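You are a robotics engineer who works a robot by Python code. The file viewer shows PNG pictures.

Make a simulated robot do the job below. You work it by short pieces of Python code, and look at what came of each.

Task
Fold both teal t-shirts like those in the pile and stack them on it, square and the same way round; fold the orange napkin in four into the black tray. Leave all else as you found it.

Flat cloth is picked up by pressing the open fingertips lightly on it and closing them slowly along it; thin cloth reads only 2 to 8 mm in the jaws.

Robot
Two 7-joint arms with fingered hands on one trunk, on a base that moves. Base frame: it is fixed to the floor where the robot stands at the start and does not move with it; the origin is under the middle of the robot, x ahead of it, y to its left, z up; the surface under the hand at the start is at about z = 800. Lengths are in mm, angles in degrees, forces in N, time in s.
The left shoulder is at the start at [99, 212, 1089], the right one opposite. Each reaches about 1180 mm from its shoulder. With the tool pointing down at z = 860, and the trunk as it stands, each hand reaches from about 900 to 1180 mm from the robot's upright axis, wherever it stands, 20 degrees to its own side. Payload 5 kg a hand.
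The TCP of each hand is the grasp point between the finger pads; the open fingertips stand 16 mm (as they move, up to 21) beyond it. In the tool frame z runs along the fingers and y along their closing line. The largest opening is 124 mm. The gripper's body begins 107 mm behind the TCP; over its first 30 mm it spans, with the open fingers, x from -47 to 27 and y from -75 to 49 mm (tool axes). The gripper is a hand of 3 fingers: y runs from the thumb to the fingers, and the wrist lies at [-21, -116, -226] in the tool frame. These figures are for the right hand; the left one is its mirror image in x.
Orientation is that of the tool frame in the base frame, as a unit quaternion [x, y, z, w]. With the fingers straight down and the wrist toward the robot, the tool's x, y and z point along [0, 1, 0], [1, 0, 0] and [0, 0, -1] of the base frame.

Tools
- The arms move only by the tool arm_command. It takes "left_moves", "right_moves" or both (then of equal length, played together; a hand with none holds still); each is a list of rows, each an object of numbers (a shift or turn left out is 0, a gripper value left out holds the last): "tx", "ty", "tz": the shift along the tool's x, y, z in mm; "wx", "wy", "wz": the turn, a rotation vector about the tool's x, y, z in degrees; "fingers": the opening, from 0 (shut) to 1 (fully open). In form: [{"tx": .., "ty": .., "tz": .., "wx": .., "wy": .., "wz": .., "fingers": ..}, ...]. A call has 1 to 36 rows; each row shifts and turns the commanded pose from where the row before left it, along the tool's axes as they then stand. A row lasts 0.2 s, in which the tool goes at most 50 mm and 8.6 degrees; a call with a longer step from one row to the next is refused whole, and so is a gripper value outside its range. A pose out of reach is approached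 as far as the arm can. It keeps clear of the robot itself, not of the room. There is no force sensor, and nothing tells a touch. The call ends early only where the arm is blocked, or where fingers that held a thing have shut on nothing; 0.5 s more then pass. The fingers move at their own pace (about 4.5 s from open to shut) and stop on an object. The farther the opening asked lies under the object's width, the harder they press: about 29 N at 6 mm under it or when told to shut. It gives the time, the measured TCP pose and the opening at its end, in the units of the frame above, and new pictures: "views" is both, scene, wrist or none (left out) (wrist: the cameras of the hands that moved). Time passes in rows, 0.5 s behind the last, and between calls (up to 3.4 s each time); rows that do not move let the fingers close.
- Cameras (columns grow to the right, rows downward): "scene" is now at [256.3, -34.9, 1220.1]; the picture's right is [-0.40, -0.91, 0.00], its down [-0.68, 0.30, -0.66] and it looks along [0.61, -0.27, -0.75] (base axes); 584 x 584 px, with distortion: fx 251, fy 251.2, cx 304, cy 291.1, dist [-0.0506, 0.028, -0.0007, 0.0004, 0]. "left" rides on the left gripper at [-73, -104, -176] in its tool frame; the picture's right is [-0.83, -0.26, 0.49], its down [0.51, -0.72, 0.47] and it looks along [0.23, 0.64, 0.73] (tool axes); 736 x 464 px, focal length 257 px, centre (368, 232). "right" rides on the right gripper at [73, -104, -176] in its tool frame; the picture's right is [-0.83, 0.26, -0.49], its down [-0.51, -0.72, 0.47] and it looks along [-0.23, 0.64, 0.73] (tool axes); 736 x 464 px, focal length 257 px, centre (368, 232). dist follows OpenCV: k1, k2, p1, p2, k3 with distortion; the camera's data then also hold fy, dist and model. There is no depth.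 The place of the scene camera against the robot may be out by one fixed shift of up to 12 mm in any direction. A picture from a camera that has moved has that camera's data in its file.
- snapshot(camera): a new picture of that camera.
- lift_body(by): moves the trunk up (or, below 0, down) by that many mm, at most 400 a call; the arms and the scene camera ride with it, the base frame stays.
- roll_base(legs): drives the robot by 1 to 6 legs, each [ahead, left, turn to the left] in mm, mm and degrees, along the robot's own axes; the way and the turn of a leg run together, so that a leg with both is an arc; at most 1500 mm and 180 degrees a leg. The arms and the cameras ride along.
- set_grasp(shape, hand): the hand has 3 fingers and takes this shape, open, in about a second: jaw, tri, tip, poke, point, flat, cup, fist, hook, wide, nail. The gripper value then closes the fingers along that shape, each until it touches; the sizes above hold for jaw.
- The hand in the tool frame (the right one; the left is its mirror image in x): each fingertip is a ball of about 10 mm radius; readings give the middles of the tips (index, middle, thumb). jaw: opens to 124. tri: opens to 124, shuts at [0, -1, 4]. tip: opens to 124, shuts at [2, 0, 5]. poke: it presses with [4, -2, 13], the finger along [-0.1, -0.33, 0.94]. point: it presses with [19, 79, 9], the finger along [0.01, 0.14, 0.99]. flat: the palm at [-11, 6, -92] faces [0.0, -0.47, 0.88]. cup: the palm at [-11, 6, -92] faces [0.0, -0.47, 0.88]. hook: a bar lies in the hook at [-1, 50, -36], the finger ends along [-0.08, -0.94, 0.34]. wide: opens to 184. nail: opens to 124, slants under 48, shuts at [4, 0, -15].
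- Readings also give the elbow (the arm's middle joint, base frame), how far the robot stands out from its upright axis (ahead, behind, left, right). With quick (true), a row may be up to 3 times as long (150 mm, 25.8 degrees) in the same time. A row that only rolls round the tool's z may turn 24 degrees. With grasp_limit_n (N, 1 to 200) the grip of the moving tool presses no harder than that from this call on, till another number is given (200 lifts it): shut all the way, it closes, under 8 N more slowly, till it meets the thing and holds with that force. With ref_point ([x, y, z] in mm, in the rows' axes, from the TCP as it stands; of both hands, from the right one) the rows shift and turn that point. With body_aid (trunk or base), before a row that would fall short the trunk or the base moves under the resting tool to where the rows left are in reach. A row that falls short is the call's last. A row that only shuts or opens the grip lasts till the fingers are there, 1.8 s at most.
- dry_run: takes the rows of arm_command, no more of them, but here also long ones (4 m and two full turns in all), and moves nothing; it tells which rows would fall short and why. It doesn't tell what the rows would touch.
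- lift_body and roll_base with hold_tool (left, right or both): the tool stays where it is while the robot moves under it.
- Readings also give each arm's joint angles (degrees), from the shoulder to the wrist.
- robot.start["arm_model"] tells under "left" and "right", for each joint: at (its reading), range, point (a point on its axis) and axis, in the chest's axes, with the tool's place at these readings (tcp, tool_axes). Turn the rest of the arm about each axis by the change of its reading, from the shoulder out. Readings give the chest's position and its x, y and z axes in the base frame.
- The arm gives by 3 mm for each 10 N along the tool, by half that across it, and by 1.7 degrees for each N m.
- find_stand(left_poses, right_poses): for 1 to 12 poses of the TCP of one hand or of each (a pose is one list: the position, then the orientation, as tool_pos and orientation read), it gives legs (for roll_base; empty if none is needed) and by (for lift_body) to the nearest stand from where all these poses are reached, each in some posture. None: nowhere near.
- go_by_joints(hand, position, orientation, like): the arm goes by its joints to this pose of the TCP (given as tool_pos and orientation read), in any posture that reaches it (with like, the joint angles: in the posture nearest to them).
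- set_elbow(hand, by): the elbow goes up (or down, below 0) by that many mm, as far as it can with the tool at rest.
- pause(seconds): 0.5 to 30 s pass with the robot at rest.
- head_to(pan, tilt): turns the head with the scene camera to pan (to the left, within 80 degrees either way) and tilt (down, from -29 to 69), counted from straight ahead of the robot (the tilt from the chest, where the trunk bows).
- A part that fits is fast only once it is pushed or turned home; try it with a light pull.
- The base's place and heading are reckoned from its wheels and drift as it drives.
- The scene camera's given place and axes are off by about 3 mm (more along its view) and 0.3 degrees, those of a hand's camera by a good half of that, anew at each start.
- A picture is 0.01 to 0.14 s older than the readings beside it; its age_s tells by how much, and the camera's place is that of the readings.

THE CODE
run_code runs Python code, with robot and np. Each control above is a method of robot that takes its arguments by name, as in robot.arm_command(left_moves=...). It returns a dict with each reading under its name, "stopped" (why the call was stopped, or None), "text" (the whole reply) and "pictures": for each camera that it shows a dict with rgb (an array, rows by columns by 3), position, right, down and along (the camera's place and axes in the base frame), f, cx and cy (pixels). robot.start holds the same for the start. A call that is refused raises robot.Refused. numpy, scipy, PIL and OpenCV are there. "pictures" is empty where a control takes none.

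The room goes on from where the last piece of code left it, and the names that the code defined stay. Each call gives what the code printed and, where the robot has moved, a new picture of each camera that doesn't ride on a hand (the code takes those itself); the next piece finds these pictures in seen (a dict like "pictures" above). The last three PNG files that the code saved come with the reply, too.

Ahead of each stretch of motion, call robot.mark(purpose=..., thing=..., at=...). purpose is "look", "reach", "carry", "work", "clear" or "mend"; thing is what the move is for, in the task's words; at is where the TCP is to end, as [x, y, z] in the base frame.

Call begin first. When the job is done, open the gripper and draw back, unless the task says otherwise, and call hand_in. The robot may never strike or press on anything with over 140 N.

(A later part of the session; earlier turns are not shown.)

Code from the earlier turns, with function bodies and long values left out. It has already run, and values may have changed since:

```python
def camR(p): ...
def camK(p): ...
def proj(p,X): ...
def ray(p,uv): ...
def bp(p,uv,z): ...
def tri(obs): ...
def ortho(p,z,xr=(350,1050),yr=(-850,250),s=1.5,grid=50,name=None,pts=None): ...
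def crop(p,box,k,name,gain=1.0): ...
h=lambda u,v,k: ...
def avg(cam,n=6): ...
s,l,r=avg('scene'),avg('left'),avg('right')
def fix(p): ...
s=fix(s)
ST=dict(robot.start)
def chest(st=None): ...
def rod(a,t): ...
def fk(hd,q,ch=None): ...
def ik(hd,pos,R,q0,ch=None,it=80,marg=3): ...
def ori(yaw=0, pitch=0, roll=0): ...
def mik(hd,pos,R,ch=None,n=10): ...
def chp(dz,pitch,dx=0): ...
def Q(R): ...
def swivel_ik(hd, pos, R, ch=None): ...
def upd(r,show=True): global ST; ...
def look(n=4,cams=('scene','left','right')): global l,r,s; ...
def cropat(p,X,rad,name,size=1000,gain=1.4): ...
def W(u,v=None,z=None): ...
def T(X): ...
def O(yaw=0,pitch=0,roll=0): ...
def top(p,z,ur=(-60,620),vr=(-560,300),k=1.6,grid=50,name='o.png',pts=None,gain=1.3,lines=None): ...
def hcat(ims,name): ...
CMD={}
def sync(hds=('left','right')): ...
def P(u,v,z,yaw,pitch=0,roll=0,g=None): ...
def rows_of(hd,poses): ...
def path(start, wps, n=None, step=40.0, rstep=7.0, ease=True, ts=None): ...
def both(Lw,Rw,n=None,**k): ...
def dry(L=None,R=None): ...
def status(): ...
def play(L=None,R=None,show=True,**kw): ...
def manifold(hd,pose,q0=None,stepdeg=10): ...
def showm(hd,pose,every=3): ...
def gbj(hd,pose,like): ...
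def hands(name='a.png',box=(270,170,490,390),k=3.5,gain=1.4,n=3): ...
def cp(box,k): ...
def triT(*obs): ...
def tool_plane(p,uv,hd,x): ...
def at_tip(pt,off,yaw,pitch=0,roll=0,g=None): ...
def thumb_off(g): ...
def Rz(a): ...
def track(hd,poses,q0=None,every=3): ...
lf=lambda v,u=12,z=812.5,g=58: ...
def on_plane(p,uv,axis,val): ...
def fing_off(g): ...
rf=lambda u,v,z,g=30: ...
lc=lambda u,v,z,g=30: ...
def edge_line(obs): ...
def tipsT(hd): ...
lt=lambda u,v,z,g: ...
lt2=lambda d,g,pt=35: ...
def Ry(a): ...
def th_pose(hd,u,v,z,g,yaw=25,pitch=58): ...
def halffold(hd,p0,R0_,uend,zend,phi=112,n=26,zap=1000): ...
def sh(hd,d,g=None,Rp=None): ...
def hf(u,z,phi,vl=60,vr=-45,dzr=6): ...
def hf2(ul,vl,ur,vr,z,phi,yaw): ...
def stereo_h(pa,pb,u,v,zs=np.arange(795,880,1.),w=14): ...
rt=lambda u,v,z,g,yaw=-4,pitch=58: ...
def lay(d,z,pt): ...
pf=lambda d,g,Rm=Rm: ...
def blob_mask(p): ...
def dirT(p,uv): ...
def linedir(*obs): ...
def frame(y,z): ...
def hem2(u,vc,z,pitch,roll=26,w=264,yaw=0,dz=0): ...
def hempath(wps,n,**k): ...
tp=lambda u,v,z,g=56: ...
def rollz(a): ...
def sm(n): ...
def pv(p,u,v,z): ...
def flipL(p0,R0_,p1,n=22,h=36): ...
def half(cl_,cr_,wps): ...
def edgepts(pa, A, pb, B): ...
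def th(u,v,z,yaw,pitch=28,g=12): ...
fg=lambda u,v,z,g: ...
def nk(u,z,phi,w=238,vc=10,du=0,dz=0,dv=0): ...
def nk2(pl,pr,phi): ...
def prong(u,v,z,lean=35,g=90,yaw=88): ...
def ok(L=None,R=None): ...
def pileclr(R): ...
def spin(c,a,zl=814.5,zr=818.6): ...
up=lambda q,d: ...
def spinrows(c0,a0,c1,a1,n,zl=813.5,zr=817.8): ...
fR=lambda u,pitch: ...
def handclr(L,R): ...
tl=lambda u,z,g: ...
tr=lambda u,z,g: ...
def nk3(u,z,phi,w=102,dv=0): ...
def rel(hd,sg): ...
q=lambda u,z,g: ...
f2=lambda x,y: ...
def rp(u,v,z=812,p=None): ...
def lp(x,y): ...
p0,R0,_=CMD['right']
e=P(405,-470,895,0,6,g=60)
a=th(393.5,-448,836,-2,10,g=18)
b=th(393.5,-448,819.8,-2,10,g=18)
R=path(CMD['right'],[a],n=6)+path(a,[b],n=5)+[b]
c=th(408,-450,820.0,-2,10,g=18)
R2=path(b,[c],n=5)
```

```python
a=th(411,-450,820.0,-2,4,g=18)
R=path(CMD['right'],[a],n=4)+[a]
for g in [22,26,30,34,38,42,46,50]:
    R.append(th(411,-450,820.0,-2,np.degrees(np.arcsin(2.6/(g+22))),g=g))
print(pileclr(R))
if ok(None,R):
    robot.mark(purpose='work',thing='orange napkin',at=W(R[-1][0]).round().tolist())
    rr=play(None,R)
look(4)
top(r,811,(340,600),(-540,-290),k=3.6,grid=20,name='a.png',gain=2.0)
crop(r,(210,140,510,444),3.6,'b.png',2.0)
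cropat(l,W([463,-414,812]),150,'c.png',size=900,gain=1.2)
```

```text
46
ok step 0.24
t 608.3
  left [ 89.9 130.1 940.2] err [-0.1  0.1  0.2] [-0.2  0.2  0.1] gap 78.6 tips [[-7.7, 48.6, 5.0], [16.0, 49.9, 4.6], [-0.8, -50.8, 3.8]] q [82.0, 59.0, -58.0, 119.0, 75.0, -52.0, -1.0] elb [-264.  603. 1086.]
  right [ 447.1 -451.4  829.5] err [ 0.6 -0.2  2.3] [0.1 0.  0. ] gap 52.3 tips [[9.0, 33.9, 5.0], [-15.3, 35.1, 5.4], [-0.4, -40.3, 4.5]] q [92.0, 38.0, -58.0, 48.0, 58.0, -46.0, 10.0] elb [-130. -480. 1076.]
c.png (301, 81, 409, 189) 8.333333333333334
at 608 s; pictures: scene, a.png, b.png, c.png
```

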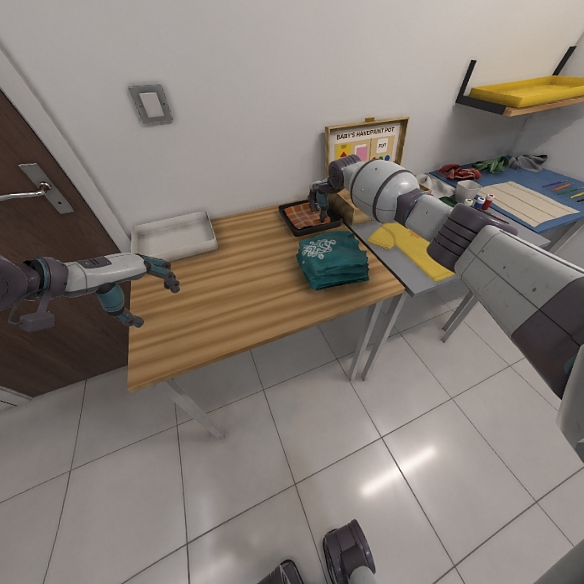

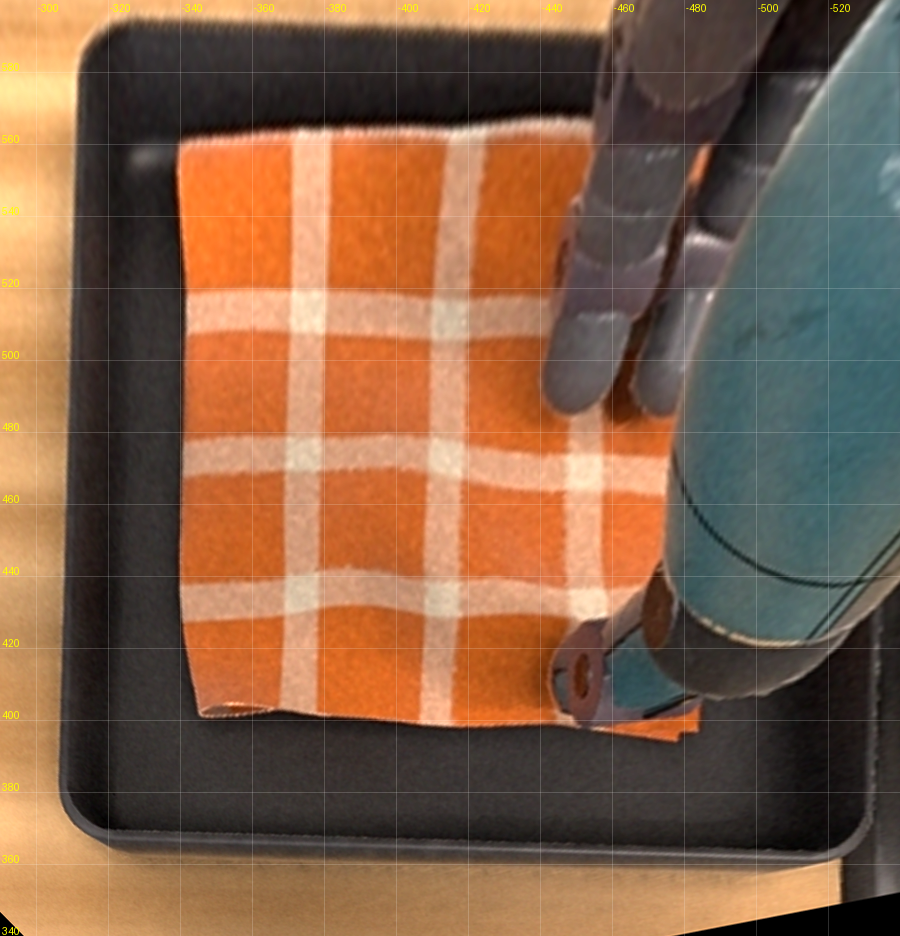

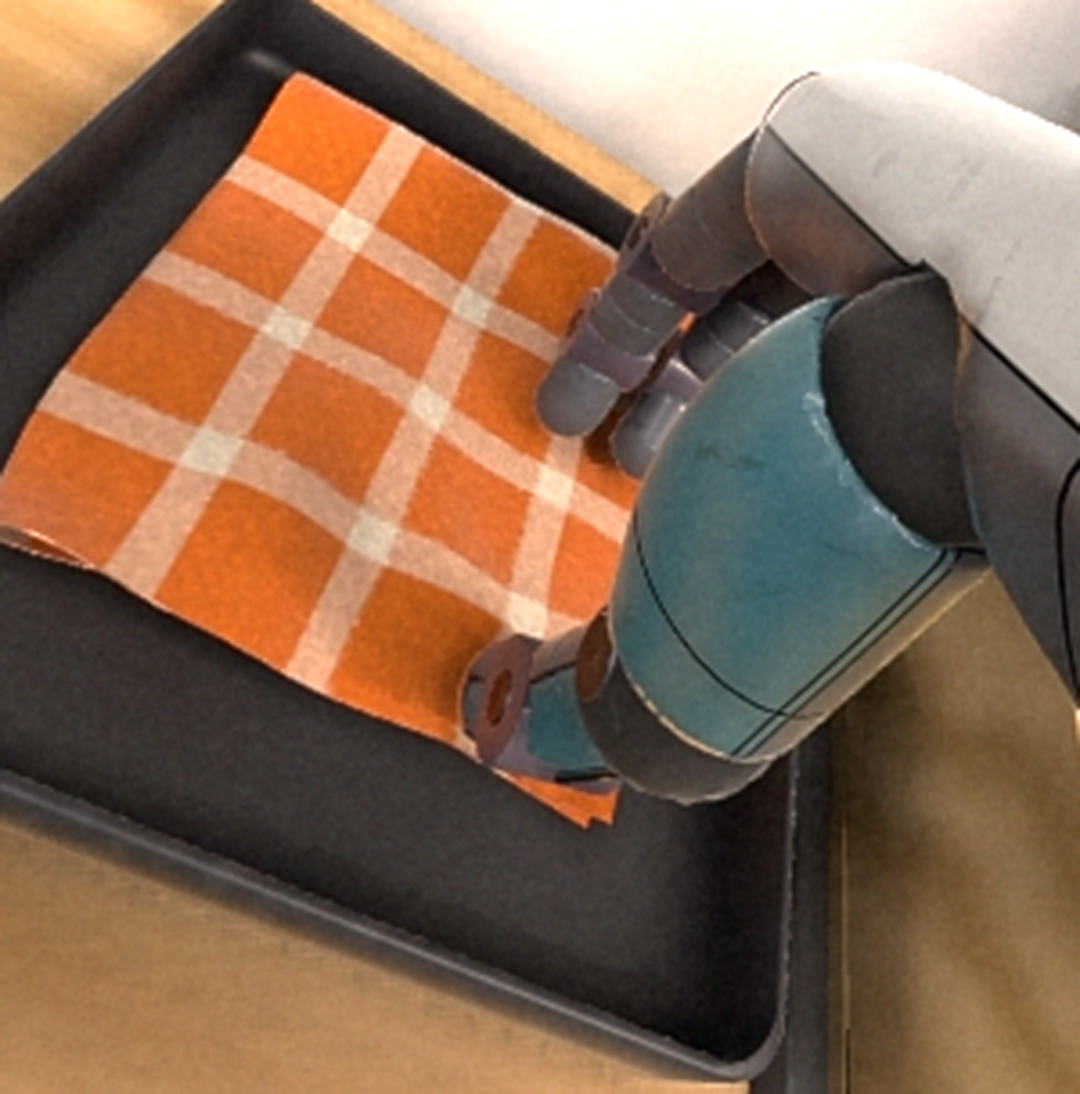

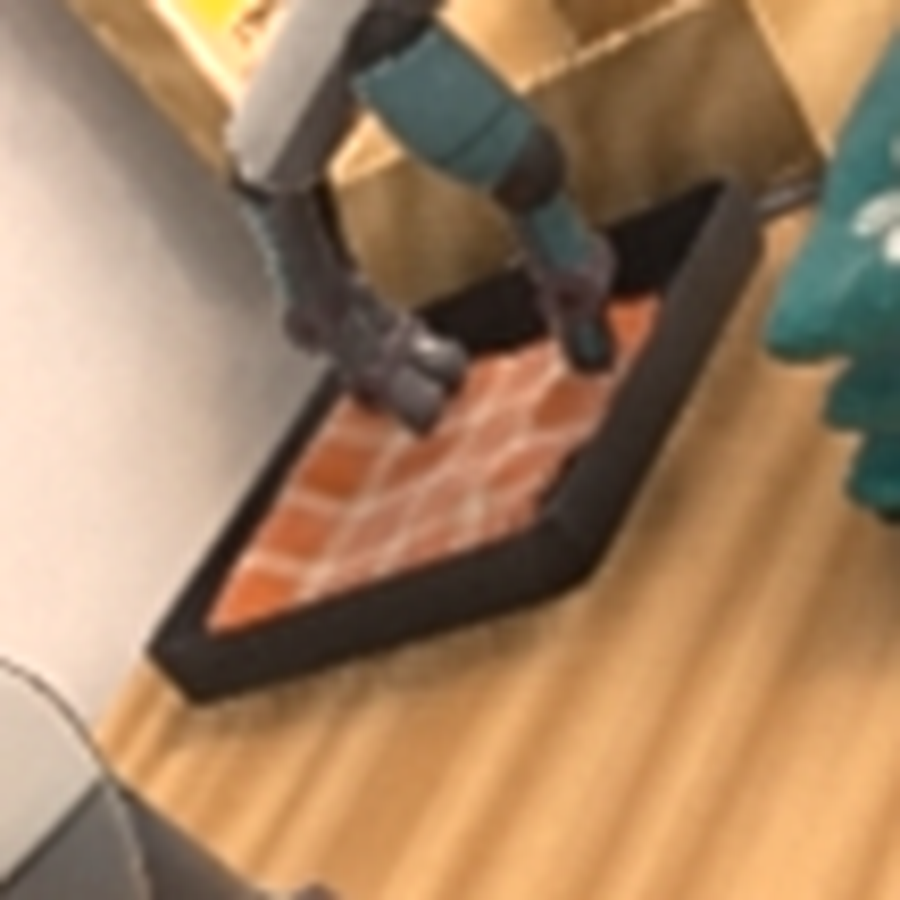

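```python
p0,R0,_=CMD['right']
b=(p0+[0,0,14],R0,50)
e=P(400,-470,925,0,6,g=100)
R=[(p0+[0,0,2],R0,50),(p0+[0,0,6],R0,50),b]+path(b,[e],n=5)
print(pileclr(R))
if ok(None,R):
    robot.mark(purpose='clear',thing='orange napkin',at=W(e[0]).round().tolist())
    rr=play(None,R)
look(8)
top(r,811,(340,600),(-540,-290),k=3.6,grid=20,name='a.png',gain=2.0)
cropat(r,W([463,-414,812]),130,'b.png',size=1100,gain=2.0)
cropat(l,W([463,-414,812]),150,'c.png',size=900,gain=1.2)
```

```text
67
ok step 0.54
t 610.5
  left [ 90.3 130.2 939.9] err [ 0.3  0.2 -0.1] [-0.2  0.2  0.1] gap 78.6 tips [[-7.7, 48.6, 5.0], [16.0, 49.9, 4.6], [-0.8, -50.8, 3.8]] q [82.0, 59.0, -58.0, 119.0, 75.0, -52.0, -1.0] elb [-264.  603. 1086.]
  right [ 400.5 -469.5  924.4] err [ 0.5  0.5 -0.6] [-0.   0.  -0.2] gap 100.6 tips [[9.4, 58.8, 4.6], [-16.0, 58.5, 5.1], [0.0, -60.6, 4.5]] q [90.0, 50.0, -56.0, 70.0, 54.0, -49.0, 21.0] elb [-193. -558. 1098.]
b.png (166, 148, 408, 390) 4.545454545454546
c.png (301, 80, 409, 188) 8.333333333333334
at 610 s; pictures: scene, a.png, b.png, c.png
```

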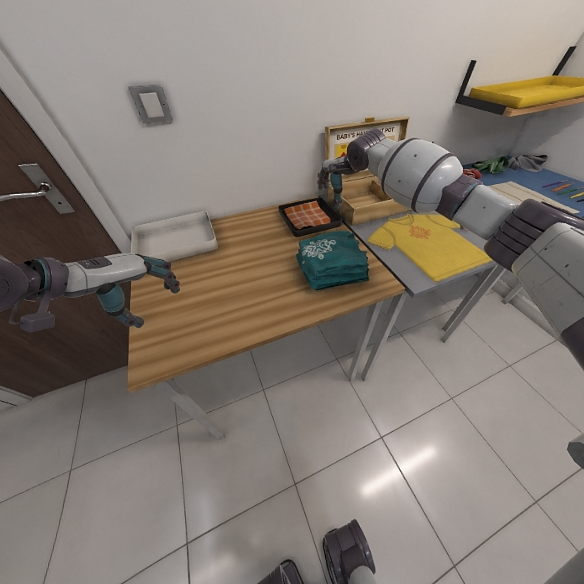

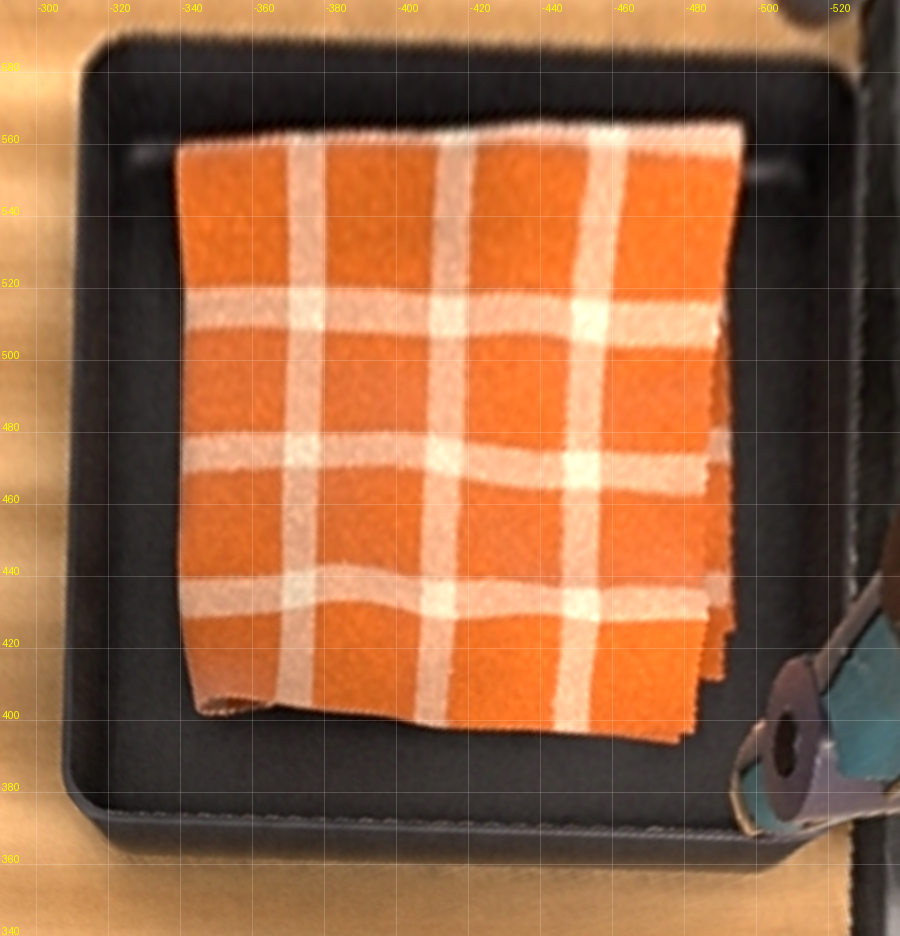

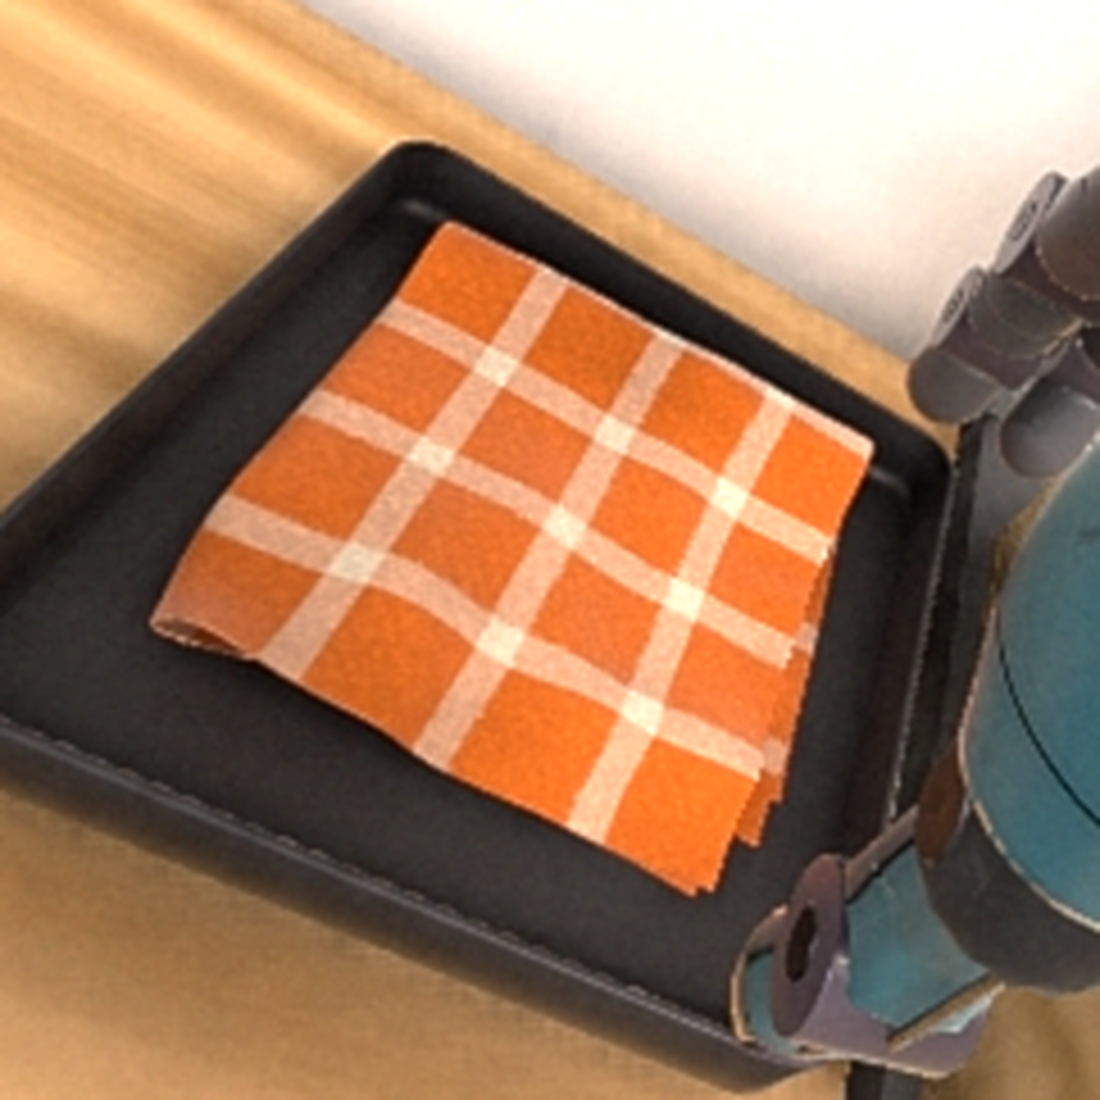

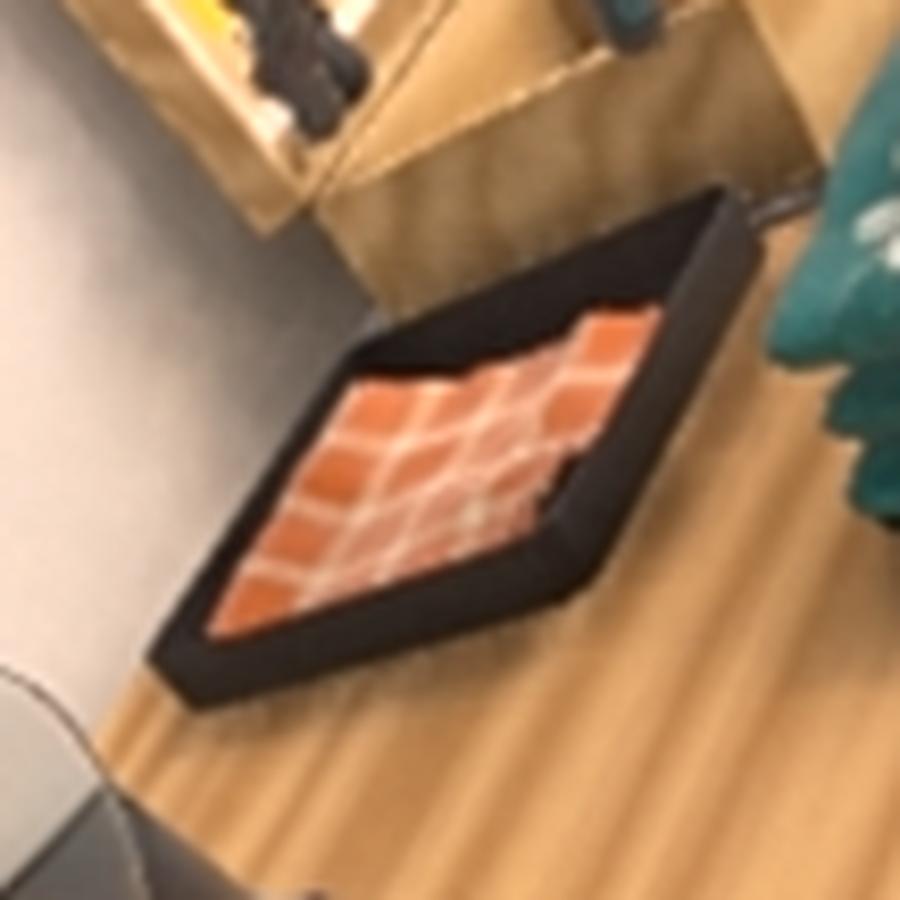

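```python
a=th(400.5,-464,836,-2,10,g=18); b=th(400.5,-464,819.8,-2,10,g=18)
R=path(CMD['right'],[a],n=9)+path(a,[b],n=5)+[b]
c=th(421,-472,820.2,-2,10,g=18)
R2=path(b,[c],n=7)
print(pileclr(R+R2))
if ok(None,R+R2):
    robot.mark(purpose='reach',thing='orange napkin',at=W(b[0]).round().tolist())
    rr=play(None,R)
    if not rr['stopped'] and abs(ST['right']['gap']-18)<4 if isinstance(ST.get('right',None),dict) and 'gap' in ST['right'] else not rr['stopped']:
        robot.mark(purpose='work',thing='orange napkin',at=W(c[0]).round().tolist())
        rr=play(None,R2)
look(4)
top(r,811,(340,600),(-540,-290),k=3.6,grid=20,name='a.png',gain=2.0)
crop(r,(190,140,490,444),3.6,'b.png',2.0)
cropat(l,W([463,-414,812]),150,'c.png',size=900,gain=1.2)
```

```text
35
ok step 0.22
t 613.5
  left [ 89.7 130.2 940.3] err [-0.3  0.2  0.3] [-0.2  0.2  0.1] gap 78.6 tips [[-7.7, 48.6, 5.0], [16.0, 49.9, 4.6], [-0.8, -50.8, 3.8]] q [82.0, 58.0, -58.0, 119.0, 75.0, -52.0, -1.0] elb [-264.  603. 1086.]
  right [ 418.7 -465.   831.4] err [-0.1  0.3  2.5] [0.  0.2 0.3] gap 17.6 tips [[9.0, 18.7, 4.6], [-15.5, 18.4, 4.9], [0.1, -18.8, 3.7]] q [84.0, 46.0, -57.0, 64.0, 46.0, -38.0, 26.0] elb [-190. -534. 1056.]
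t 615.2
  left [ 89.7 130.2 940.3] err [-0.3  0.2  0.3] [-0.2  0.2  0.1] gap 78.6 tips [[-7.7, 48.6, 5.0], [16.0, 49.9, 4.6], [-0.8, -50.8, 3.8]] q [82.0, 58.0, -58.0, 119.0, 75.0, -52.0, -1.0] elb [-264.  603. 1086.]
  right [ 438.7 -473.9  832.1] err [-0.5 -0.6  2.8] [ 0.2  0.1 -0.1] gap 17.6 tips [[9.0, 18.7, 4.6], [-15.5, 18.4, 4.9], [0.2, -19.1, 3.1]] q [86.0, 43.0, -57.0, 58.0, 49.0, -37.0, 22.0] elb [-172. -519. 1058.]
c.png (301, 81, 409, 189) 8.333333333333334
at 615 s; pictures: scene, a.png, b.png, c.png
```

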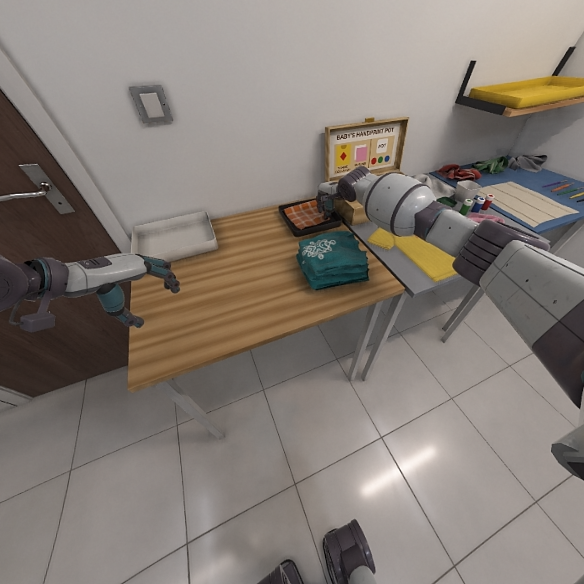

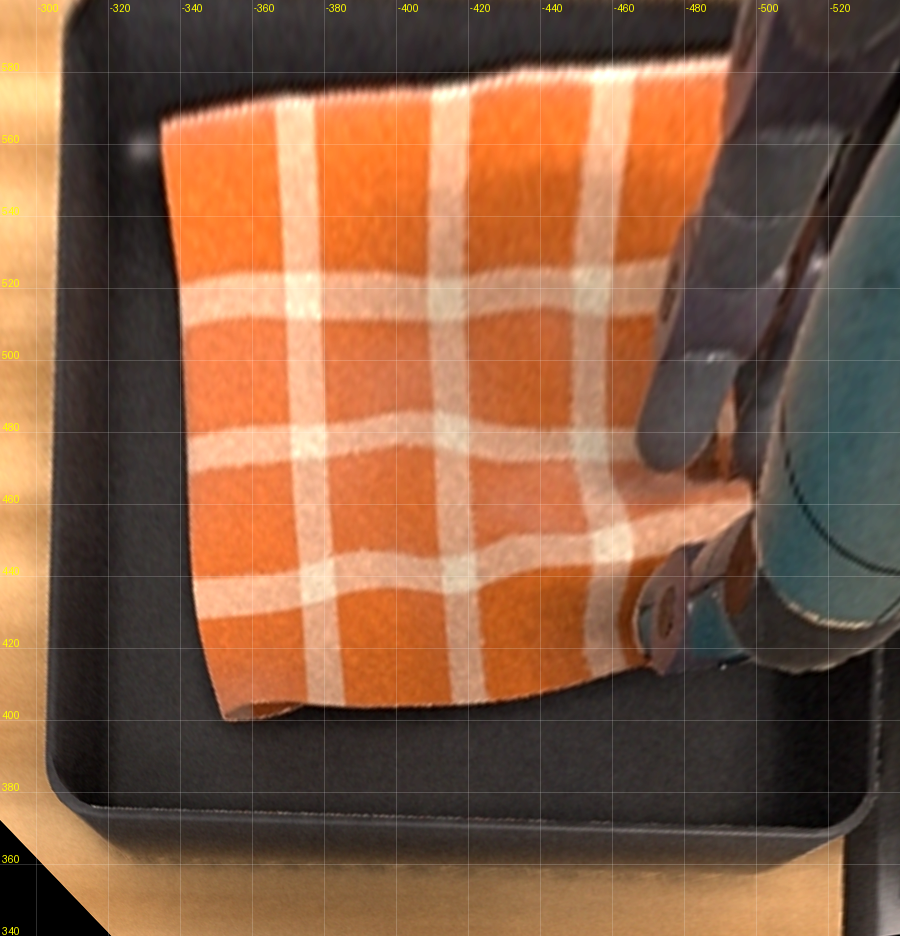

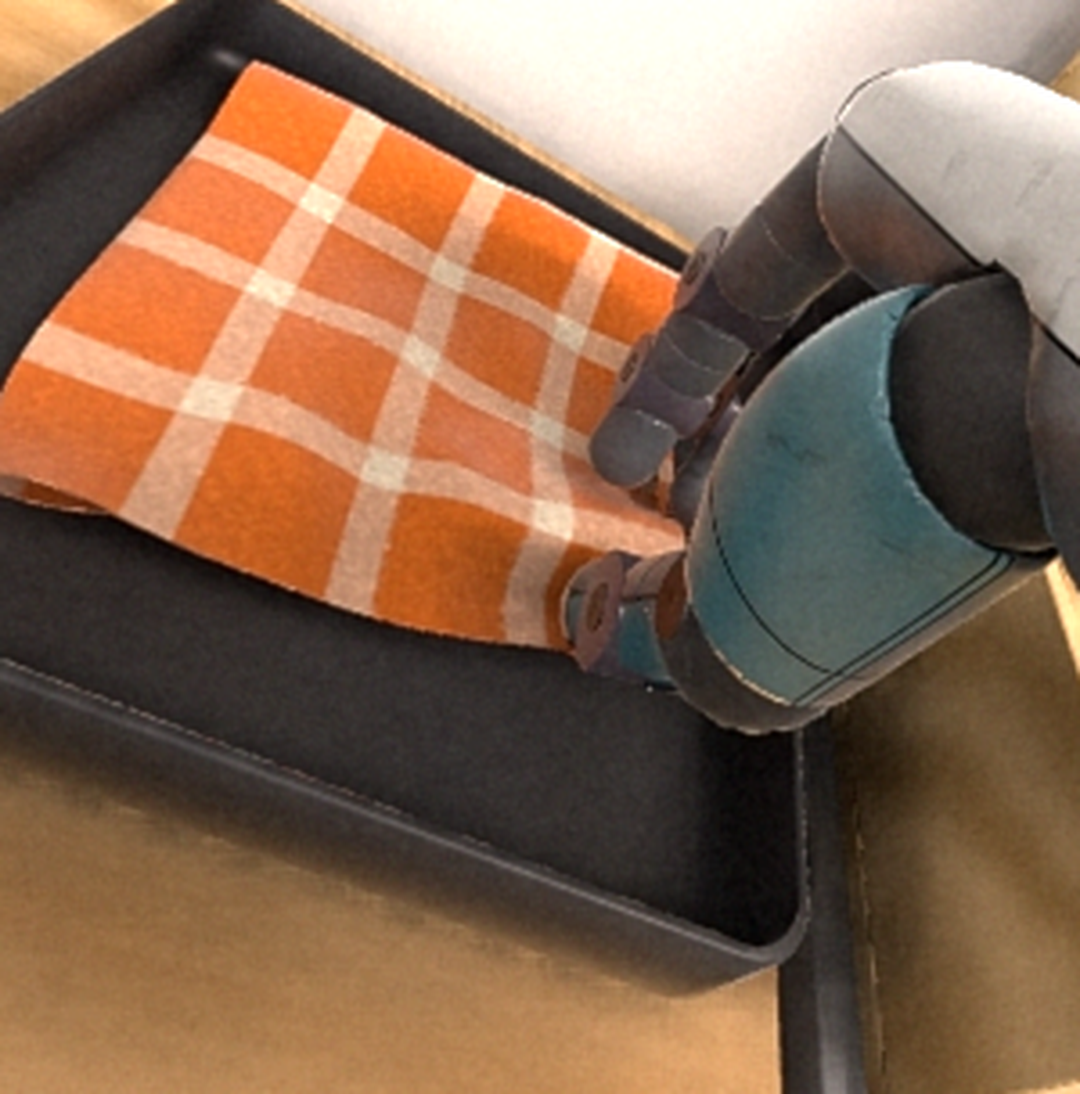

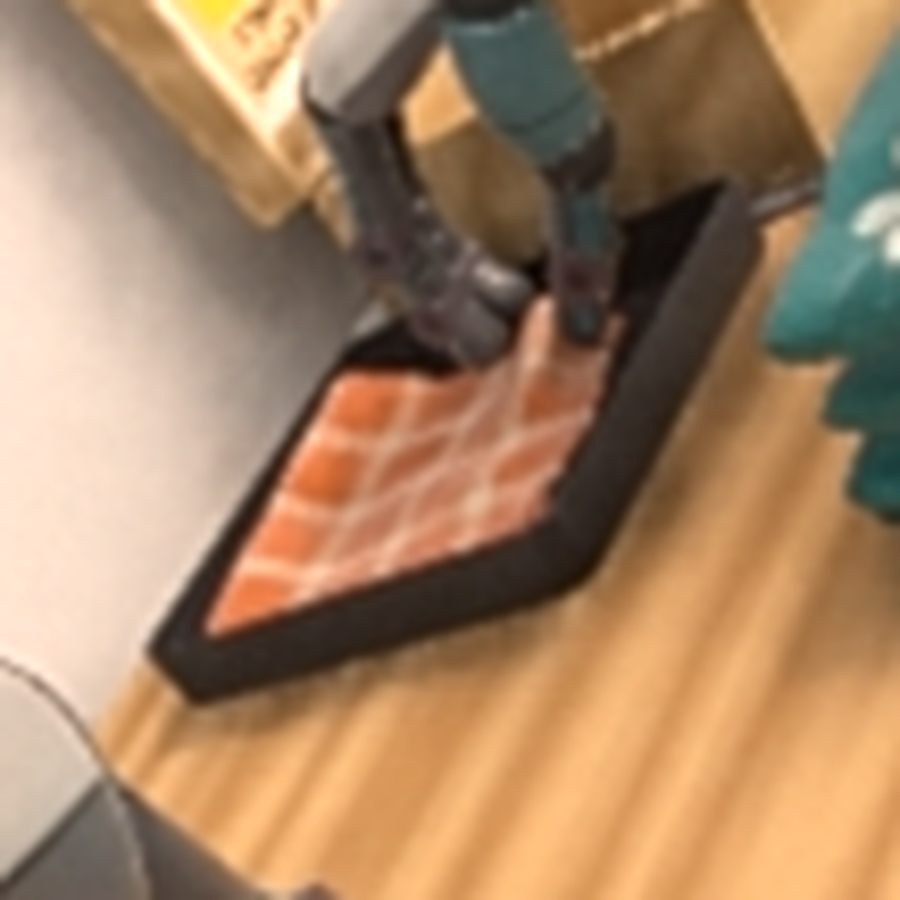

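```python
d=th(421,-472,820.2,-2,2,g=18); e=th(403,-471,820.2,-2,2,g=18)
R=path(CMD['right'],[d],n=3)+[d]+path(d,[e],n=6)
f=th(403,-471,820.0,-2,5,g=18)
R+=[f]
for i,g in enumerate([22,27,32,37,42,47,52,56]):
    R.append(th(403+0.6*(i+1),-471,820.0,-2,np.degrees(np.arcsin(2.4/(g+22))),g=g))
print(pileclr(R))
if ok(None,R):
    robot.mark(purpose='work',thing='orange napkin',at=W(R[-1][0]).round().tolist())
    rr=play(None,R)
look(4)
top(r,811,(340,600),(-540,-290),k=3.6,grid=20,name='a.png',gain=2.0)
crop(r,(170,140,490,444),3.4,'b.png',2.0)
cropat(l,W([463,-414,812]),150,'c.png',size=900,gain=1.2)
```

```text
50
ok step 0.49
t 619.5
  left [ 89.8 130.2 940.4] err [-0.2  0.2  0.4] [-0.2  0.2  0.1] gap 78.6 tips [[-7.7, 48.6, 5.0], [16.0, 49.9, 4.6], [-0.8, -50.8, 3.8]] q [82.0, 58.0, -58.0, 119.0, 75.0, -51.0, -1.0] elb [-264.  603. 1087.]
  right [ 445.8 -474.4  831. ] err [-0.2 -0.7  2.4] [-0.2  0.2 -0. ] gap 57.9 tips [[8.7, 38.3, 4.6], [-15.7, 36.6, 4.9], [0.5, -42.7, 3.2]] q [91.0, 39.0, -58.0, 48.0, 57.0, -44.0, 12.0] elb [-137. -489. 1078.]
c.png (301, 81, 409, 189) 8.333333333333334
at 620 s; pictures: scene, a.png, b.png, c.png
```

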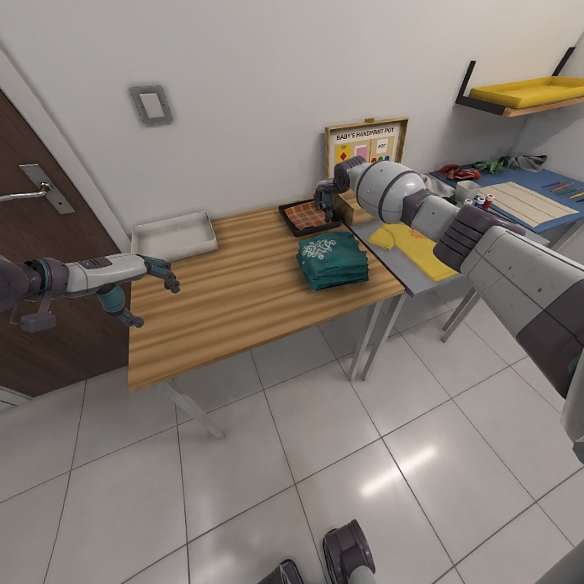

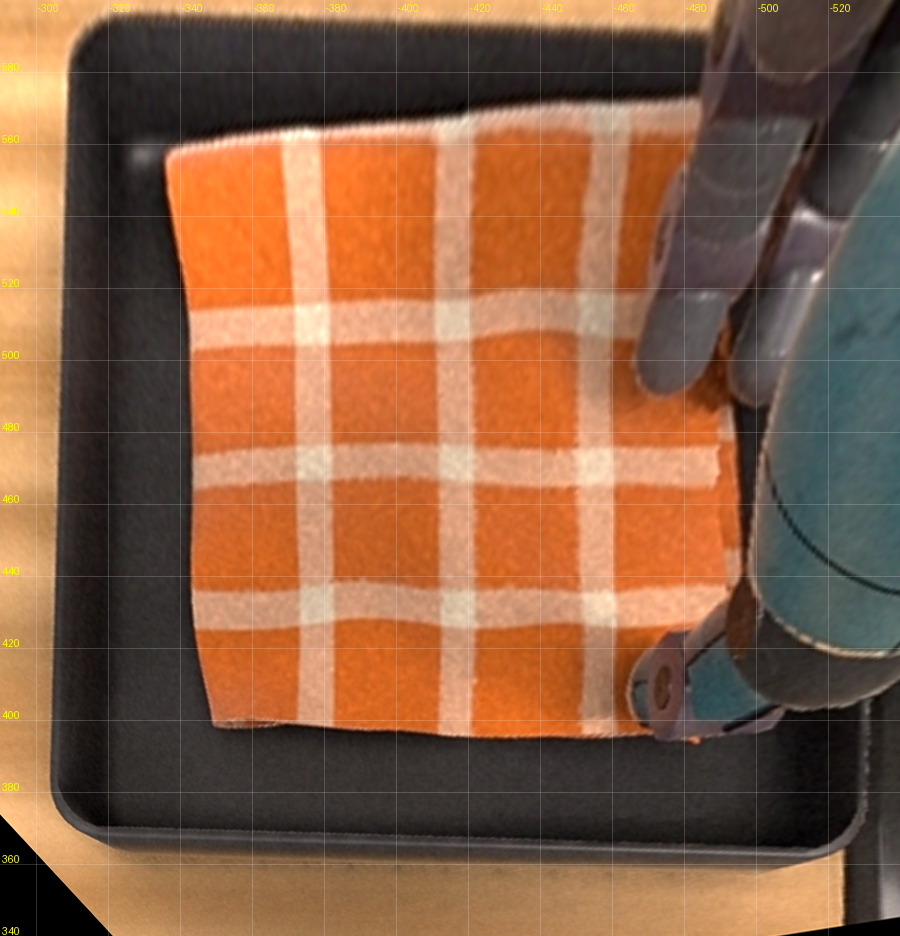

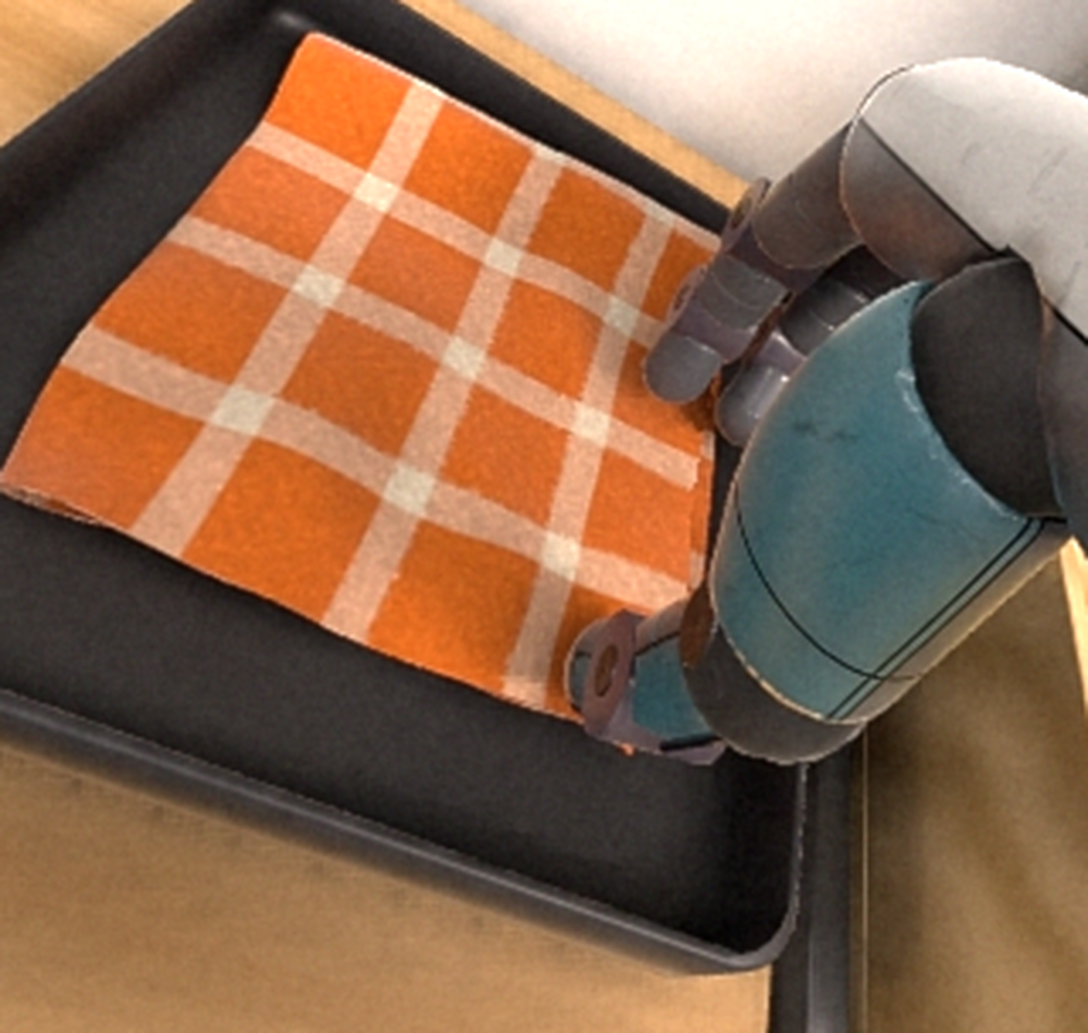

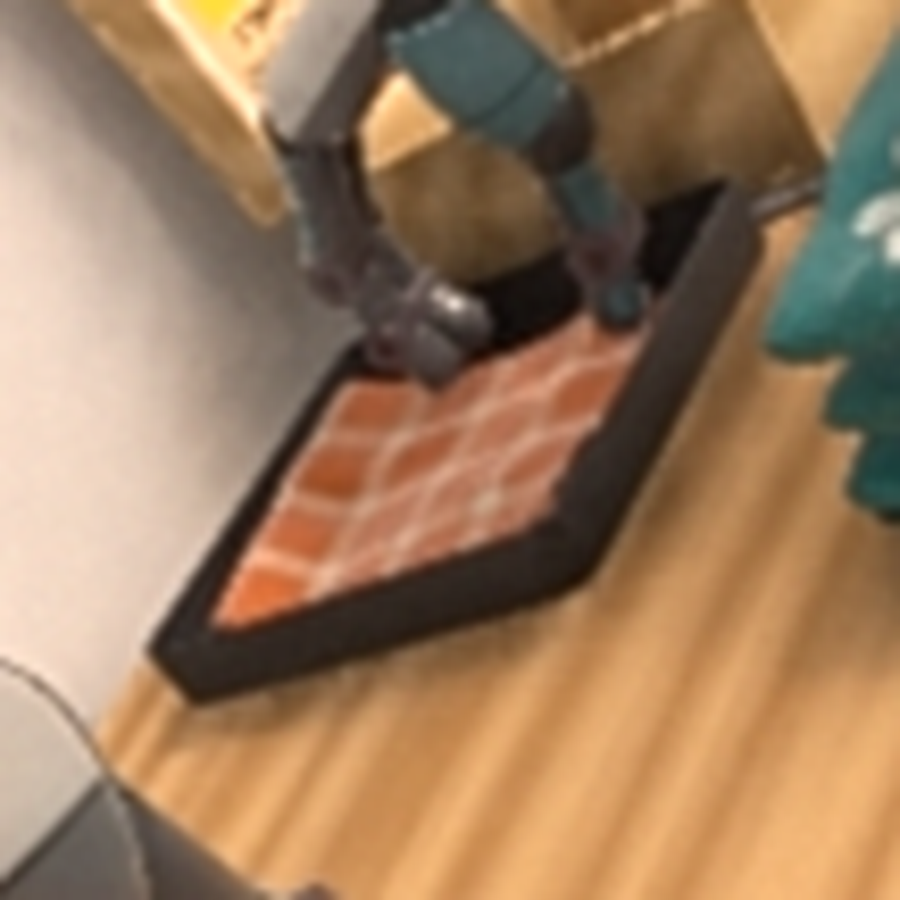

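```python
d=th(407.5,-471,820.0,-2,0.3,g=56); e=th(397,-471,820.0,-2,0.3,g=56)
R=[d,d]+path(d,[e],n=4)
p0,R0,_=e
up=(p0+[0,0,12],R0,56)
Rl=[(p0+[0,0,2],R0,56),(p0+[0,0,6],R0,56),up]
h=th(391,-442,838,-2,13,g=4)
Rl+=path(up,[h],n=7)
print(pileclr(R+Rl))
if ok(None,R+Rl):
    robot.mark(purpose='work',thing='orange napkin',at=W(e[0]).round().tolist())
    rr=play(None,R)
    robot.mark(purpose='reach',thing='orange napkin',at=W(h[0]).round().tolist())
    rr=play(None,Rl)
look(6)
top(r,811,(340,600),(-540,-290),k=3.6,grid=20,name='a.png',gain=2.0)
crop(r,(170,140,490,444),3.4,'b.png',2.0)
cropat(l,W([463,-414,812]),150,'c.png',size=900,gain=1.2)
```

```text
37
ok step 0.27
t 621.3
  left [ 89.8 130.3 940.2] err [-0.2  0.3  0.2] [-0.2  0.2  0.1] gap 78.6 tips [[-7.7, 48.6, 5.0], [16.0, 49.9, 4.6], [-0.8, -50.8, 3.8]] q [82.0, 58.0, -58.0, 119.0, 75.0, -51.0, -1.0] elb [-264.  603. 1087.]
  right [ 435.6 -474.4  829.8] err [ 0.3 -0.7  2.2] [0.2 0.  0.1] gap 53.3 tips [[8.7, 38.3, 4.6], [-15.7, 36.6, 4.9], [-0.4, -36.4, 4.0]] q [91.0, 40.0, -58.0, 50.0, 57.0, -46.0, 13.0] elb [-143. -495. 1078.]
t 623.8
  left [ 90.3 130.1 940. ] err [0.3 0.1 0. ] [-0.2  0.2  0.1] gap 78.6 tips [[-7.7, 48.6, 5.0], [16.0, 49.9, 4.6], [-0.8, -50.8, 3.8]] q [82.0, 59.0, -58.0, 119.0, 75.0, -52.0, -1.0] elb [-264.  603. 1086.]
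  right [ 402.2 -444.2  846.1] err [ 0.2 -1.   0.2] [-0.1 -0.1  0.1] gap 4.8 tips [[8.9, 11.5, 4.7], [-15.8, 12.4, 5.6], [0.3, -13.1, 3.9]] q [82.0, 49.0, -57.0, 73.0, 35.0, -39.0, 40.0] elb [-210. -552. 1053.]
c.png (301, 81, 409, 189) 8.333333333333334
at 624 s; pictures: scene, a.png, b.png, c.png
```

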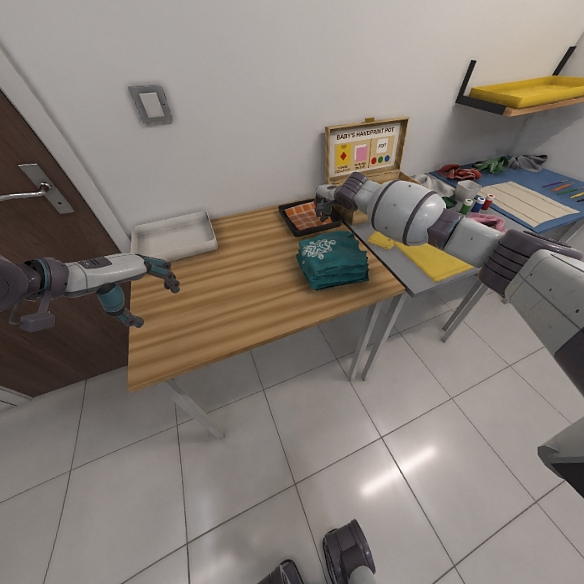

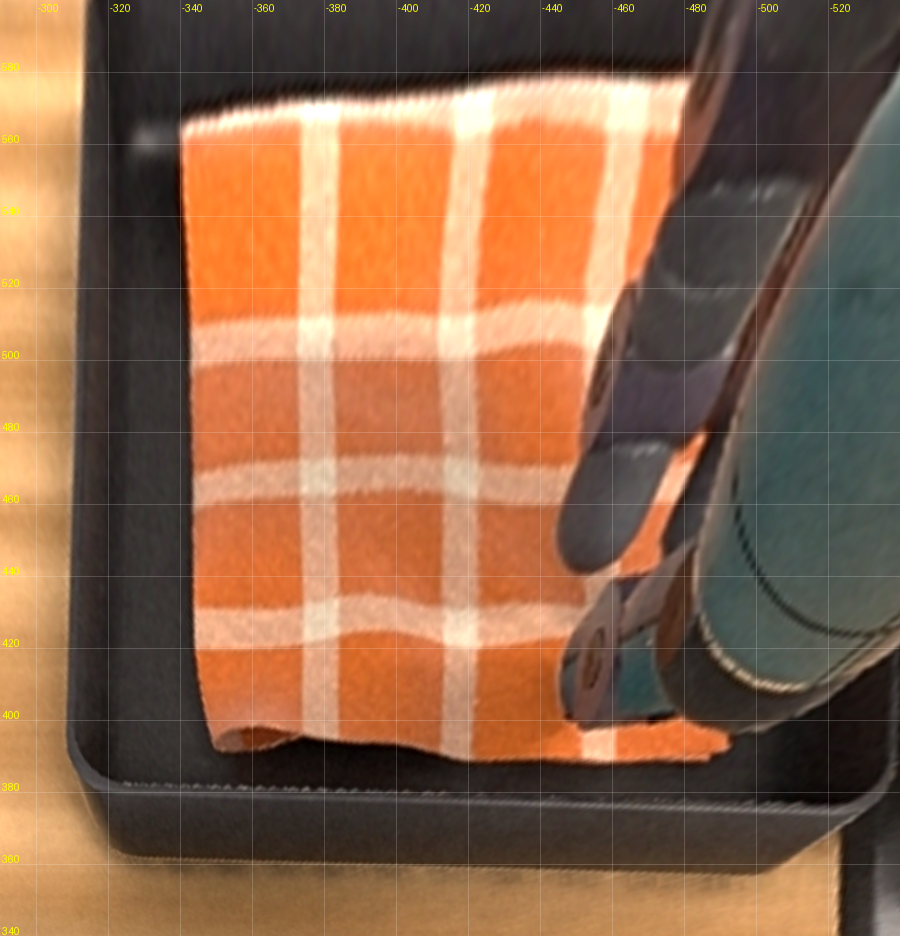

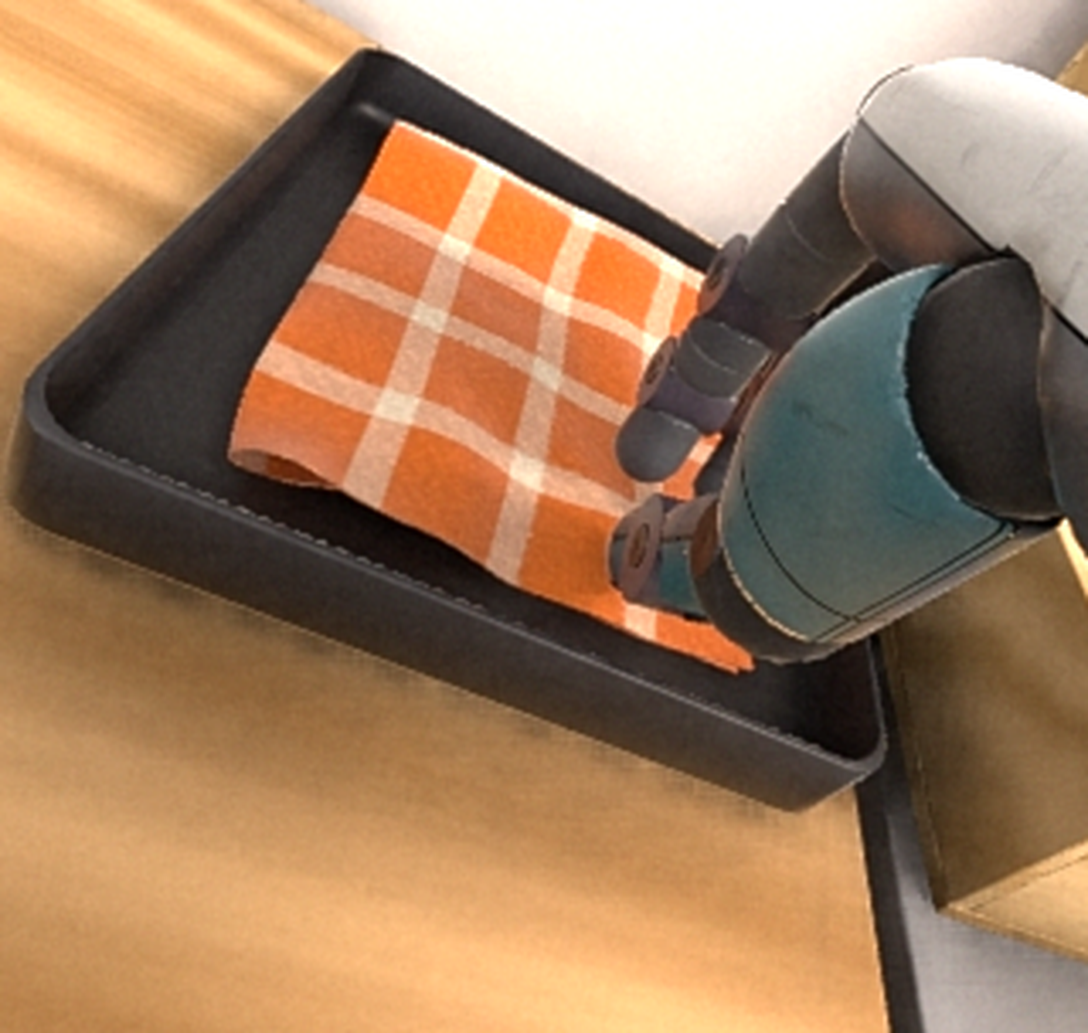

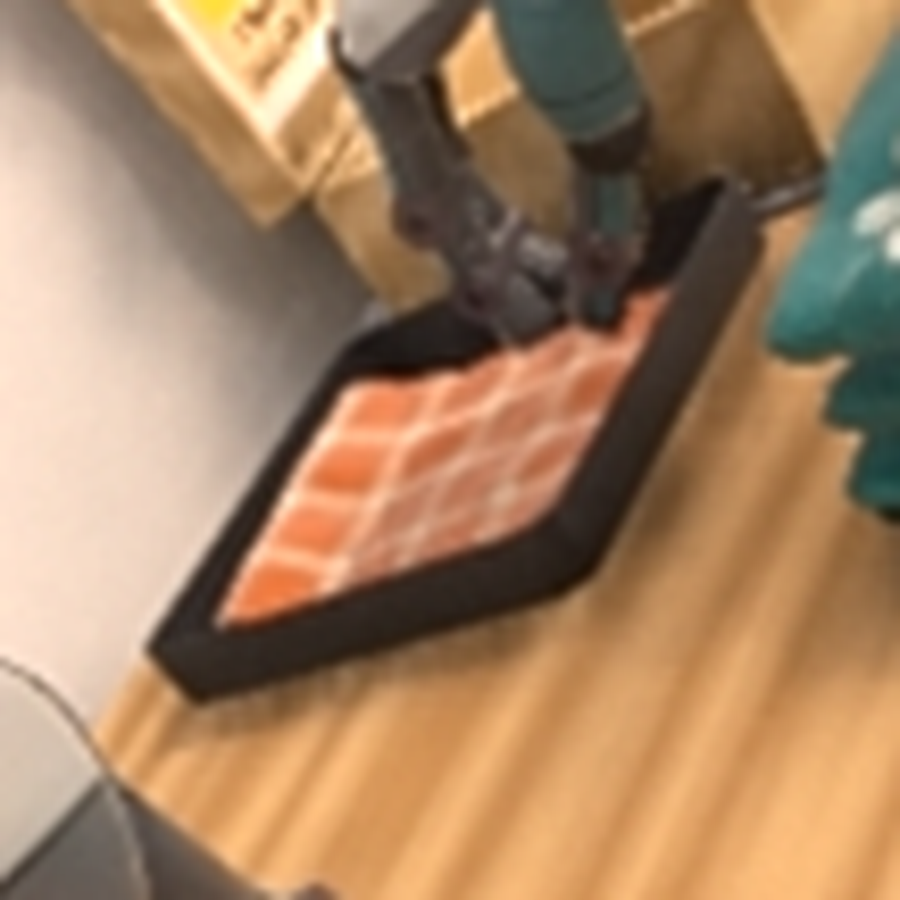

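```python
b=th(393.5,-442,819.8,-2,13,g=4)
R=path(CMD['right'],[b],n=5)+[b]
c=th(413,-442,820.2,-2,13,g=4)
R2=path(b,[c],n=7)
print(pileclr(R+R2))
if ok(None,R+R2):
    robot.mark(purpose='work',thing='orange napkin',at=W(c[0]).round().tolist())
    rr=play(None,R+R2)
look(6)
top(r,811,(340,600),(-540,-290),k=3.6,grid=20,name='a.png',gain=2.0)
crop(r,(170,140,490,444),3.4,'b.png',2.0)
cropat(l,W([463,-414,812]),150,'c.png',size=900,gain=1.2)
```

```text
23
ok step 0.1
t 626.9
  left [ 89.7 130.1 940.3] err [-0.3  0.1  0.3] [-0.2  0.2  0.1] gap 78.6 tips [[-7.7, 48.6, 5.0], [16.0, 49.9, 4.6], [-0.8, -50.8, 3.8]] q [82.0, 58.0, -58.0, 119.0, 75.0, -52.0, -1.0] elb [-264.  603. 1086.]
  right [ 423.9 -444.4  830.7] err [-0.1 -1.3  2.6] [ 0.  -0.1  0.2] gap 3.5 tips [[8.7, 12.2, 5.3], [-15.8, 12.4, 5.6], [0.3, -13.1, 3.9]] q [83.0, 45.0, -57.0, 67.0, 36.0, -37.0, 37.0] elb [-191. -531. 1047.]
c.png (301, 81, 409, 189) 8.333333333333334
at 627 s; pictures: scene, a.png, b.png, c.png
```

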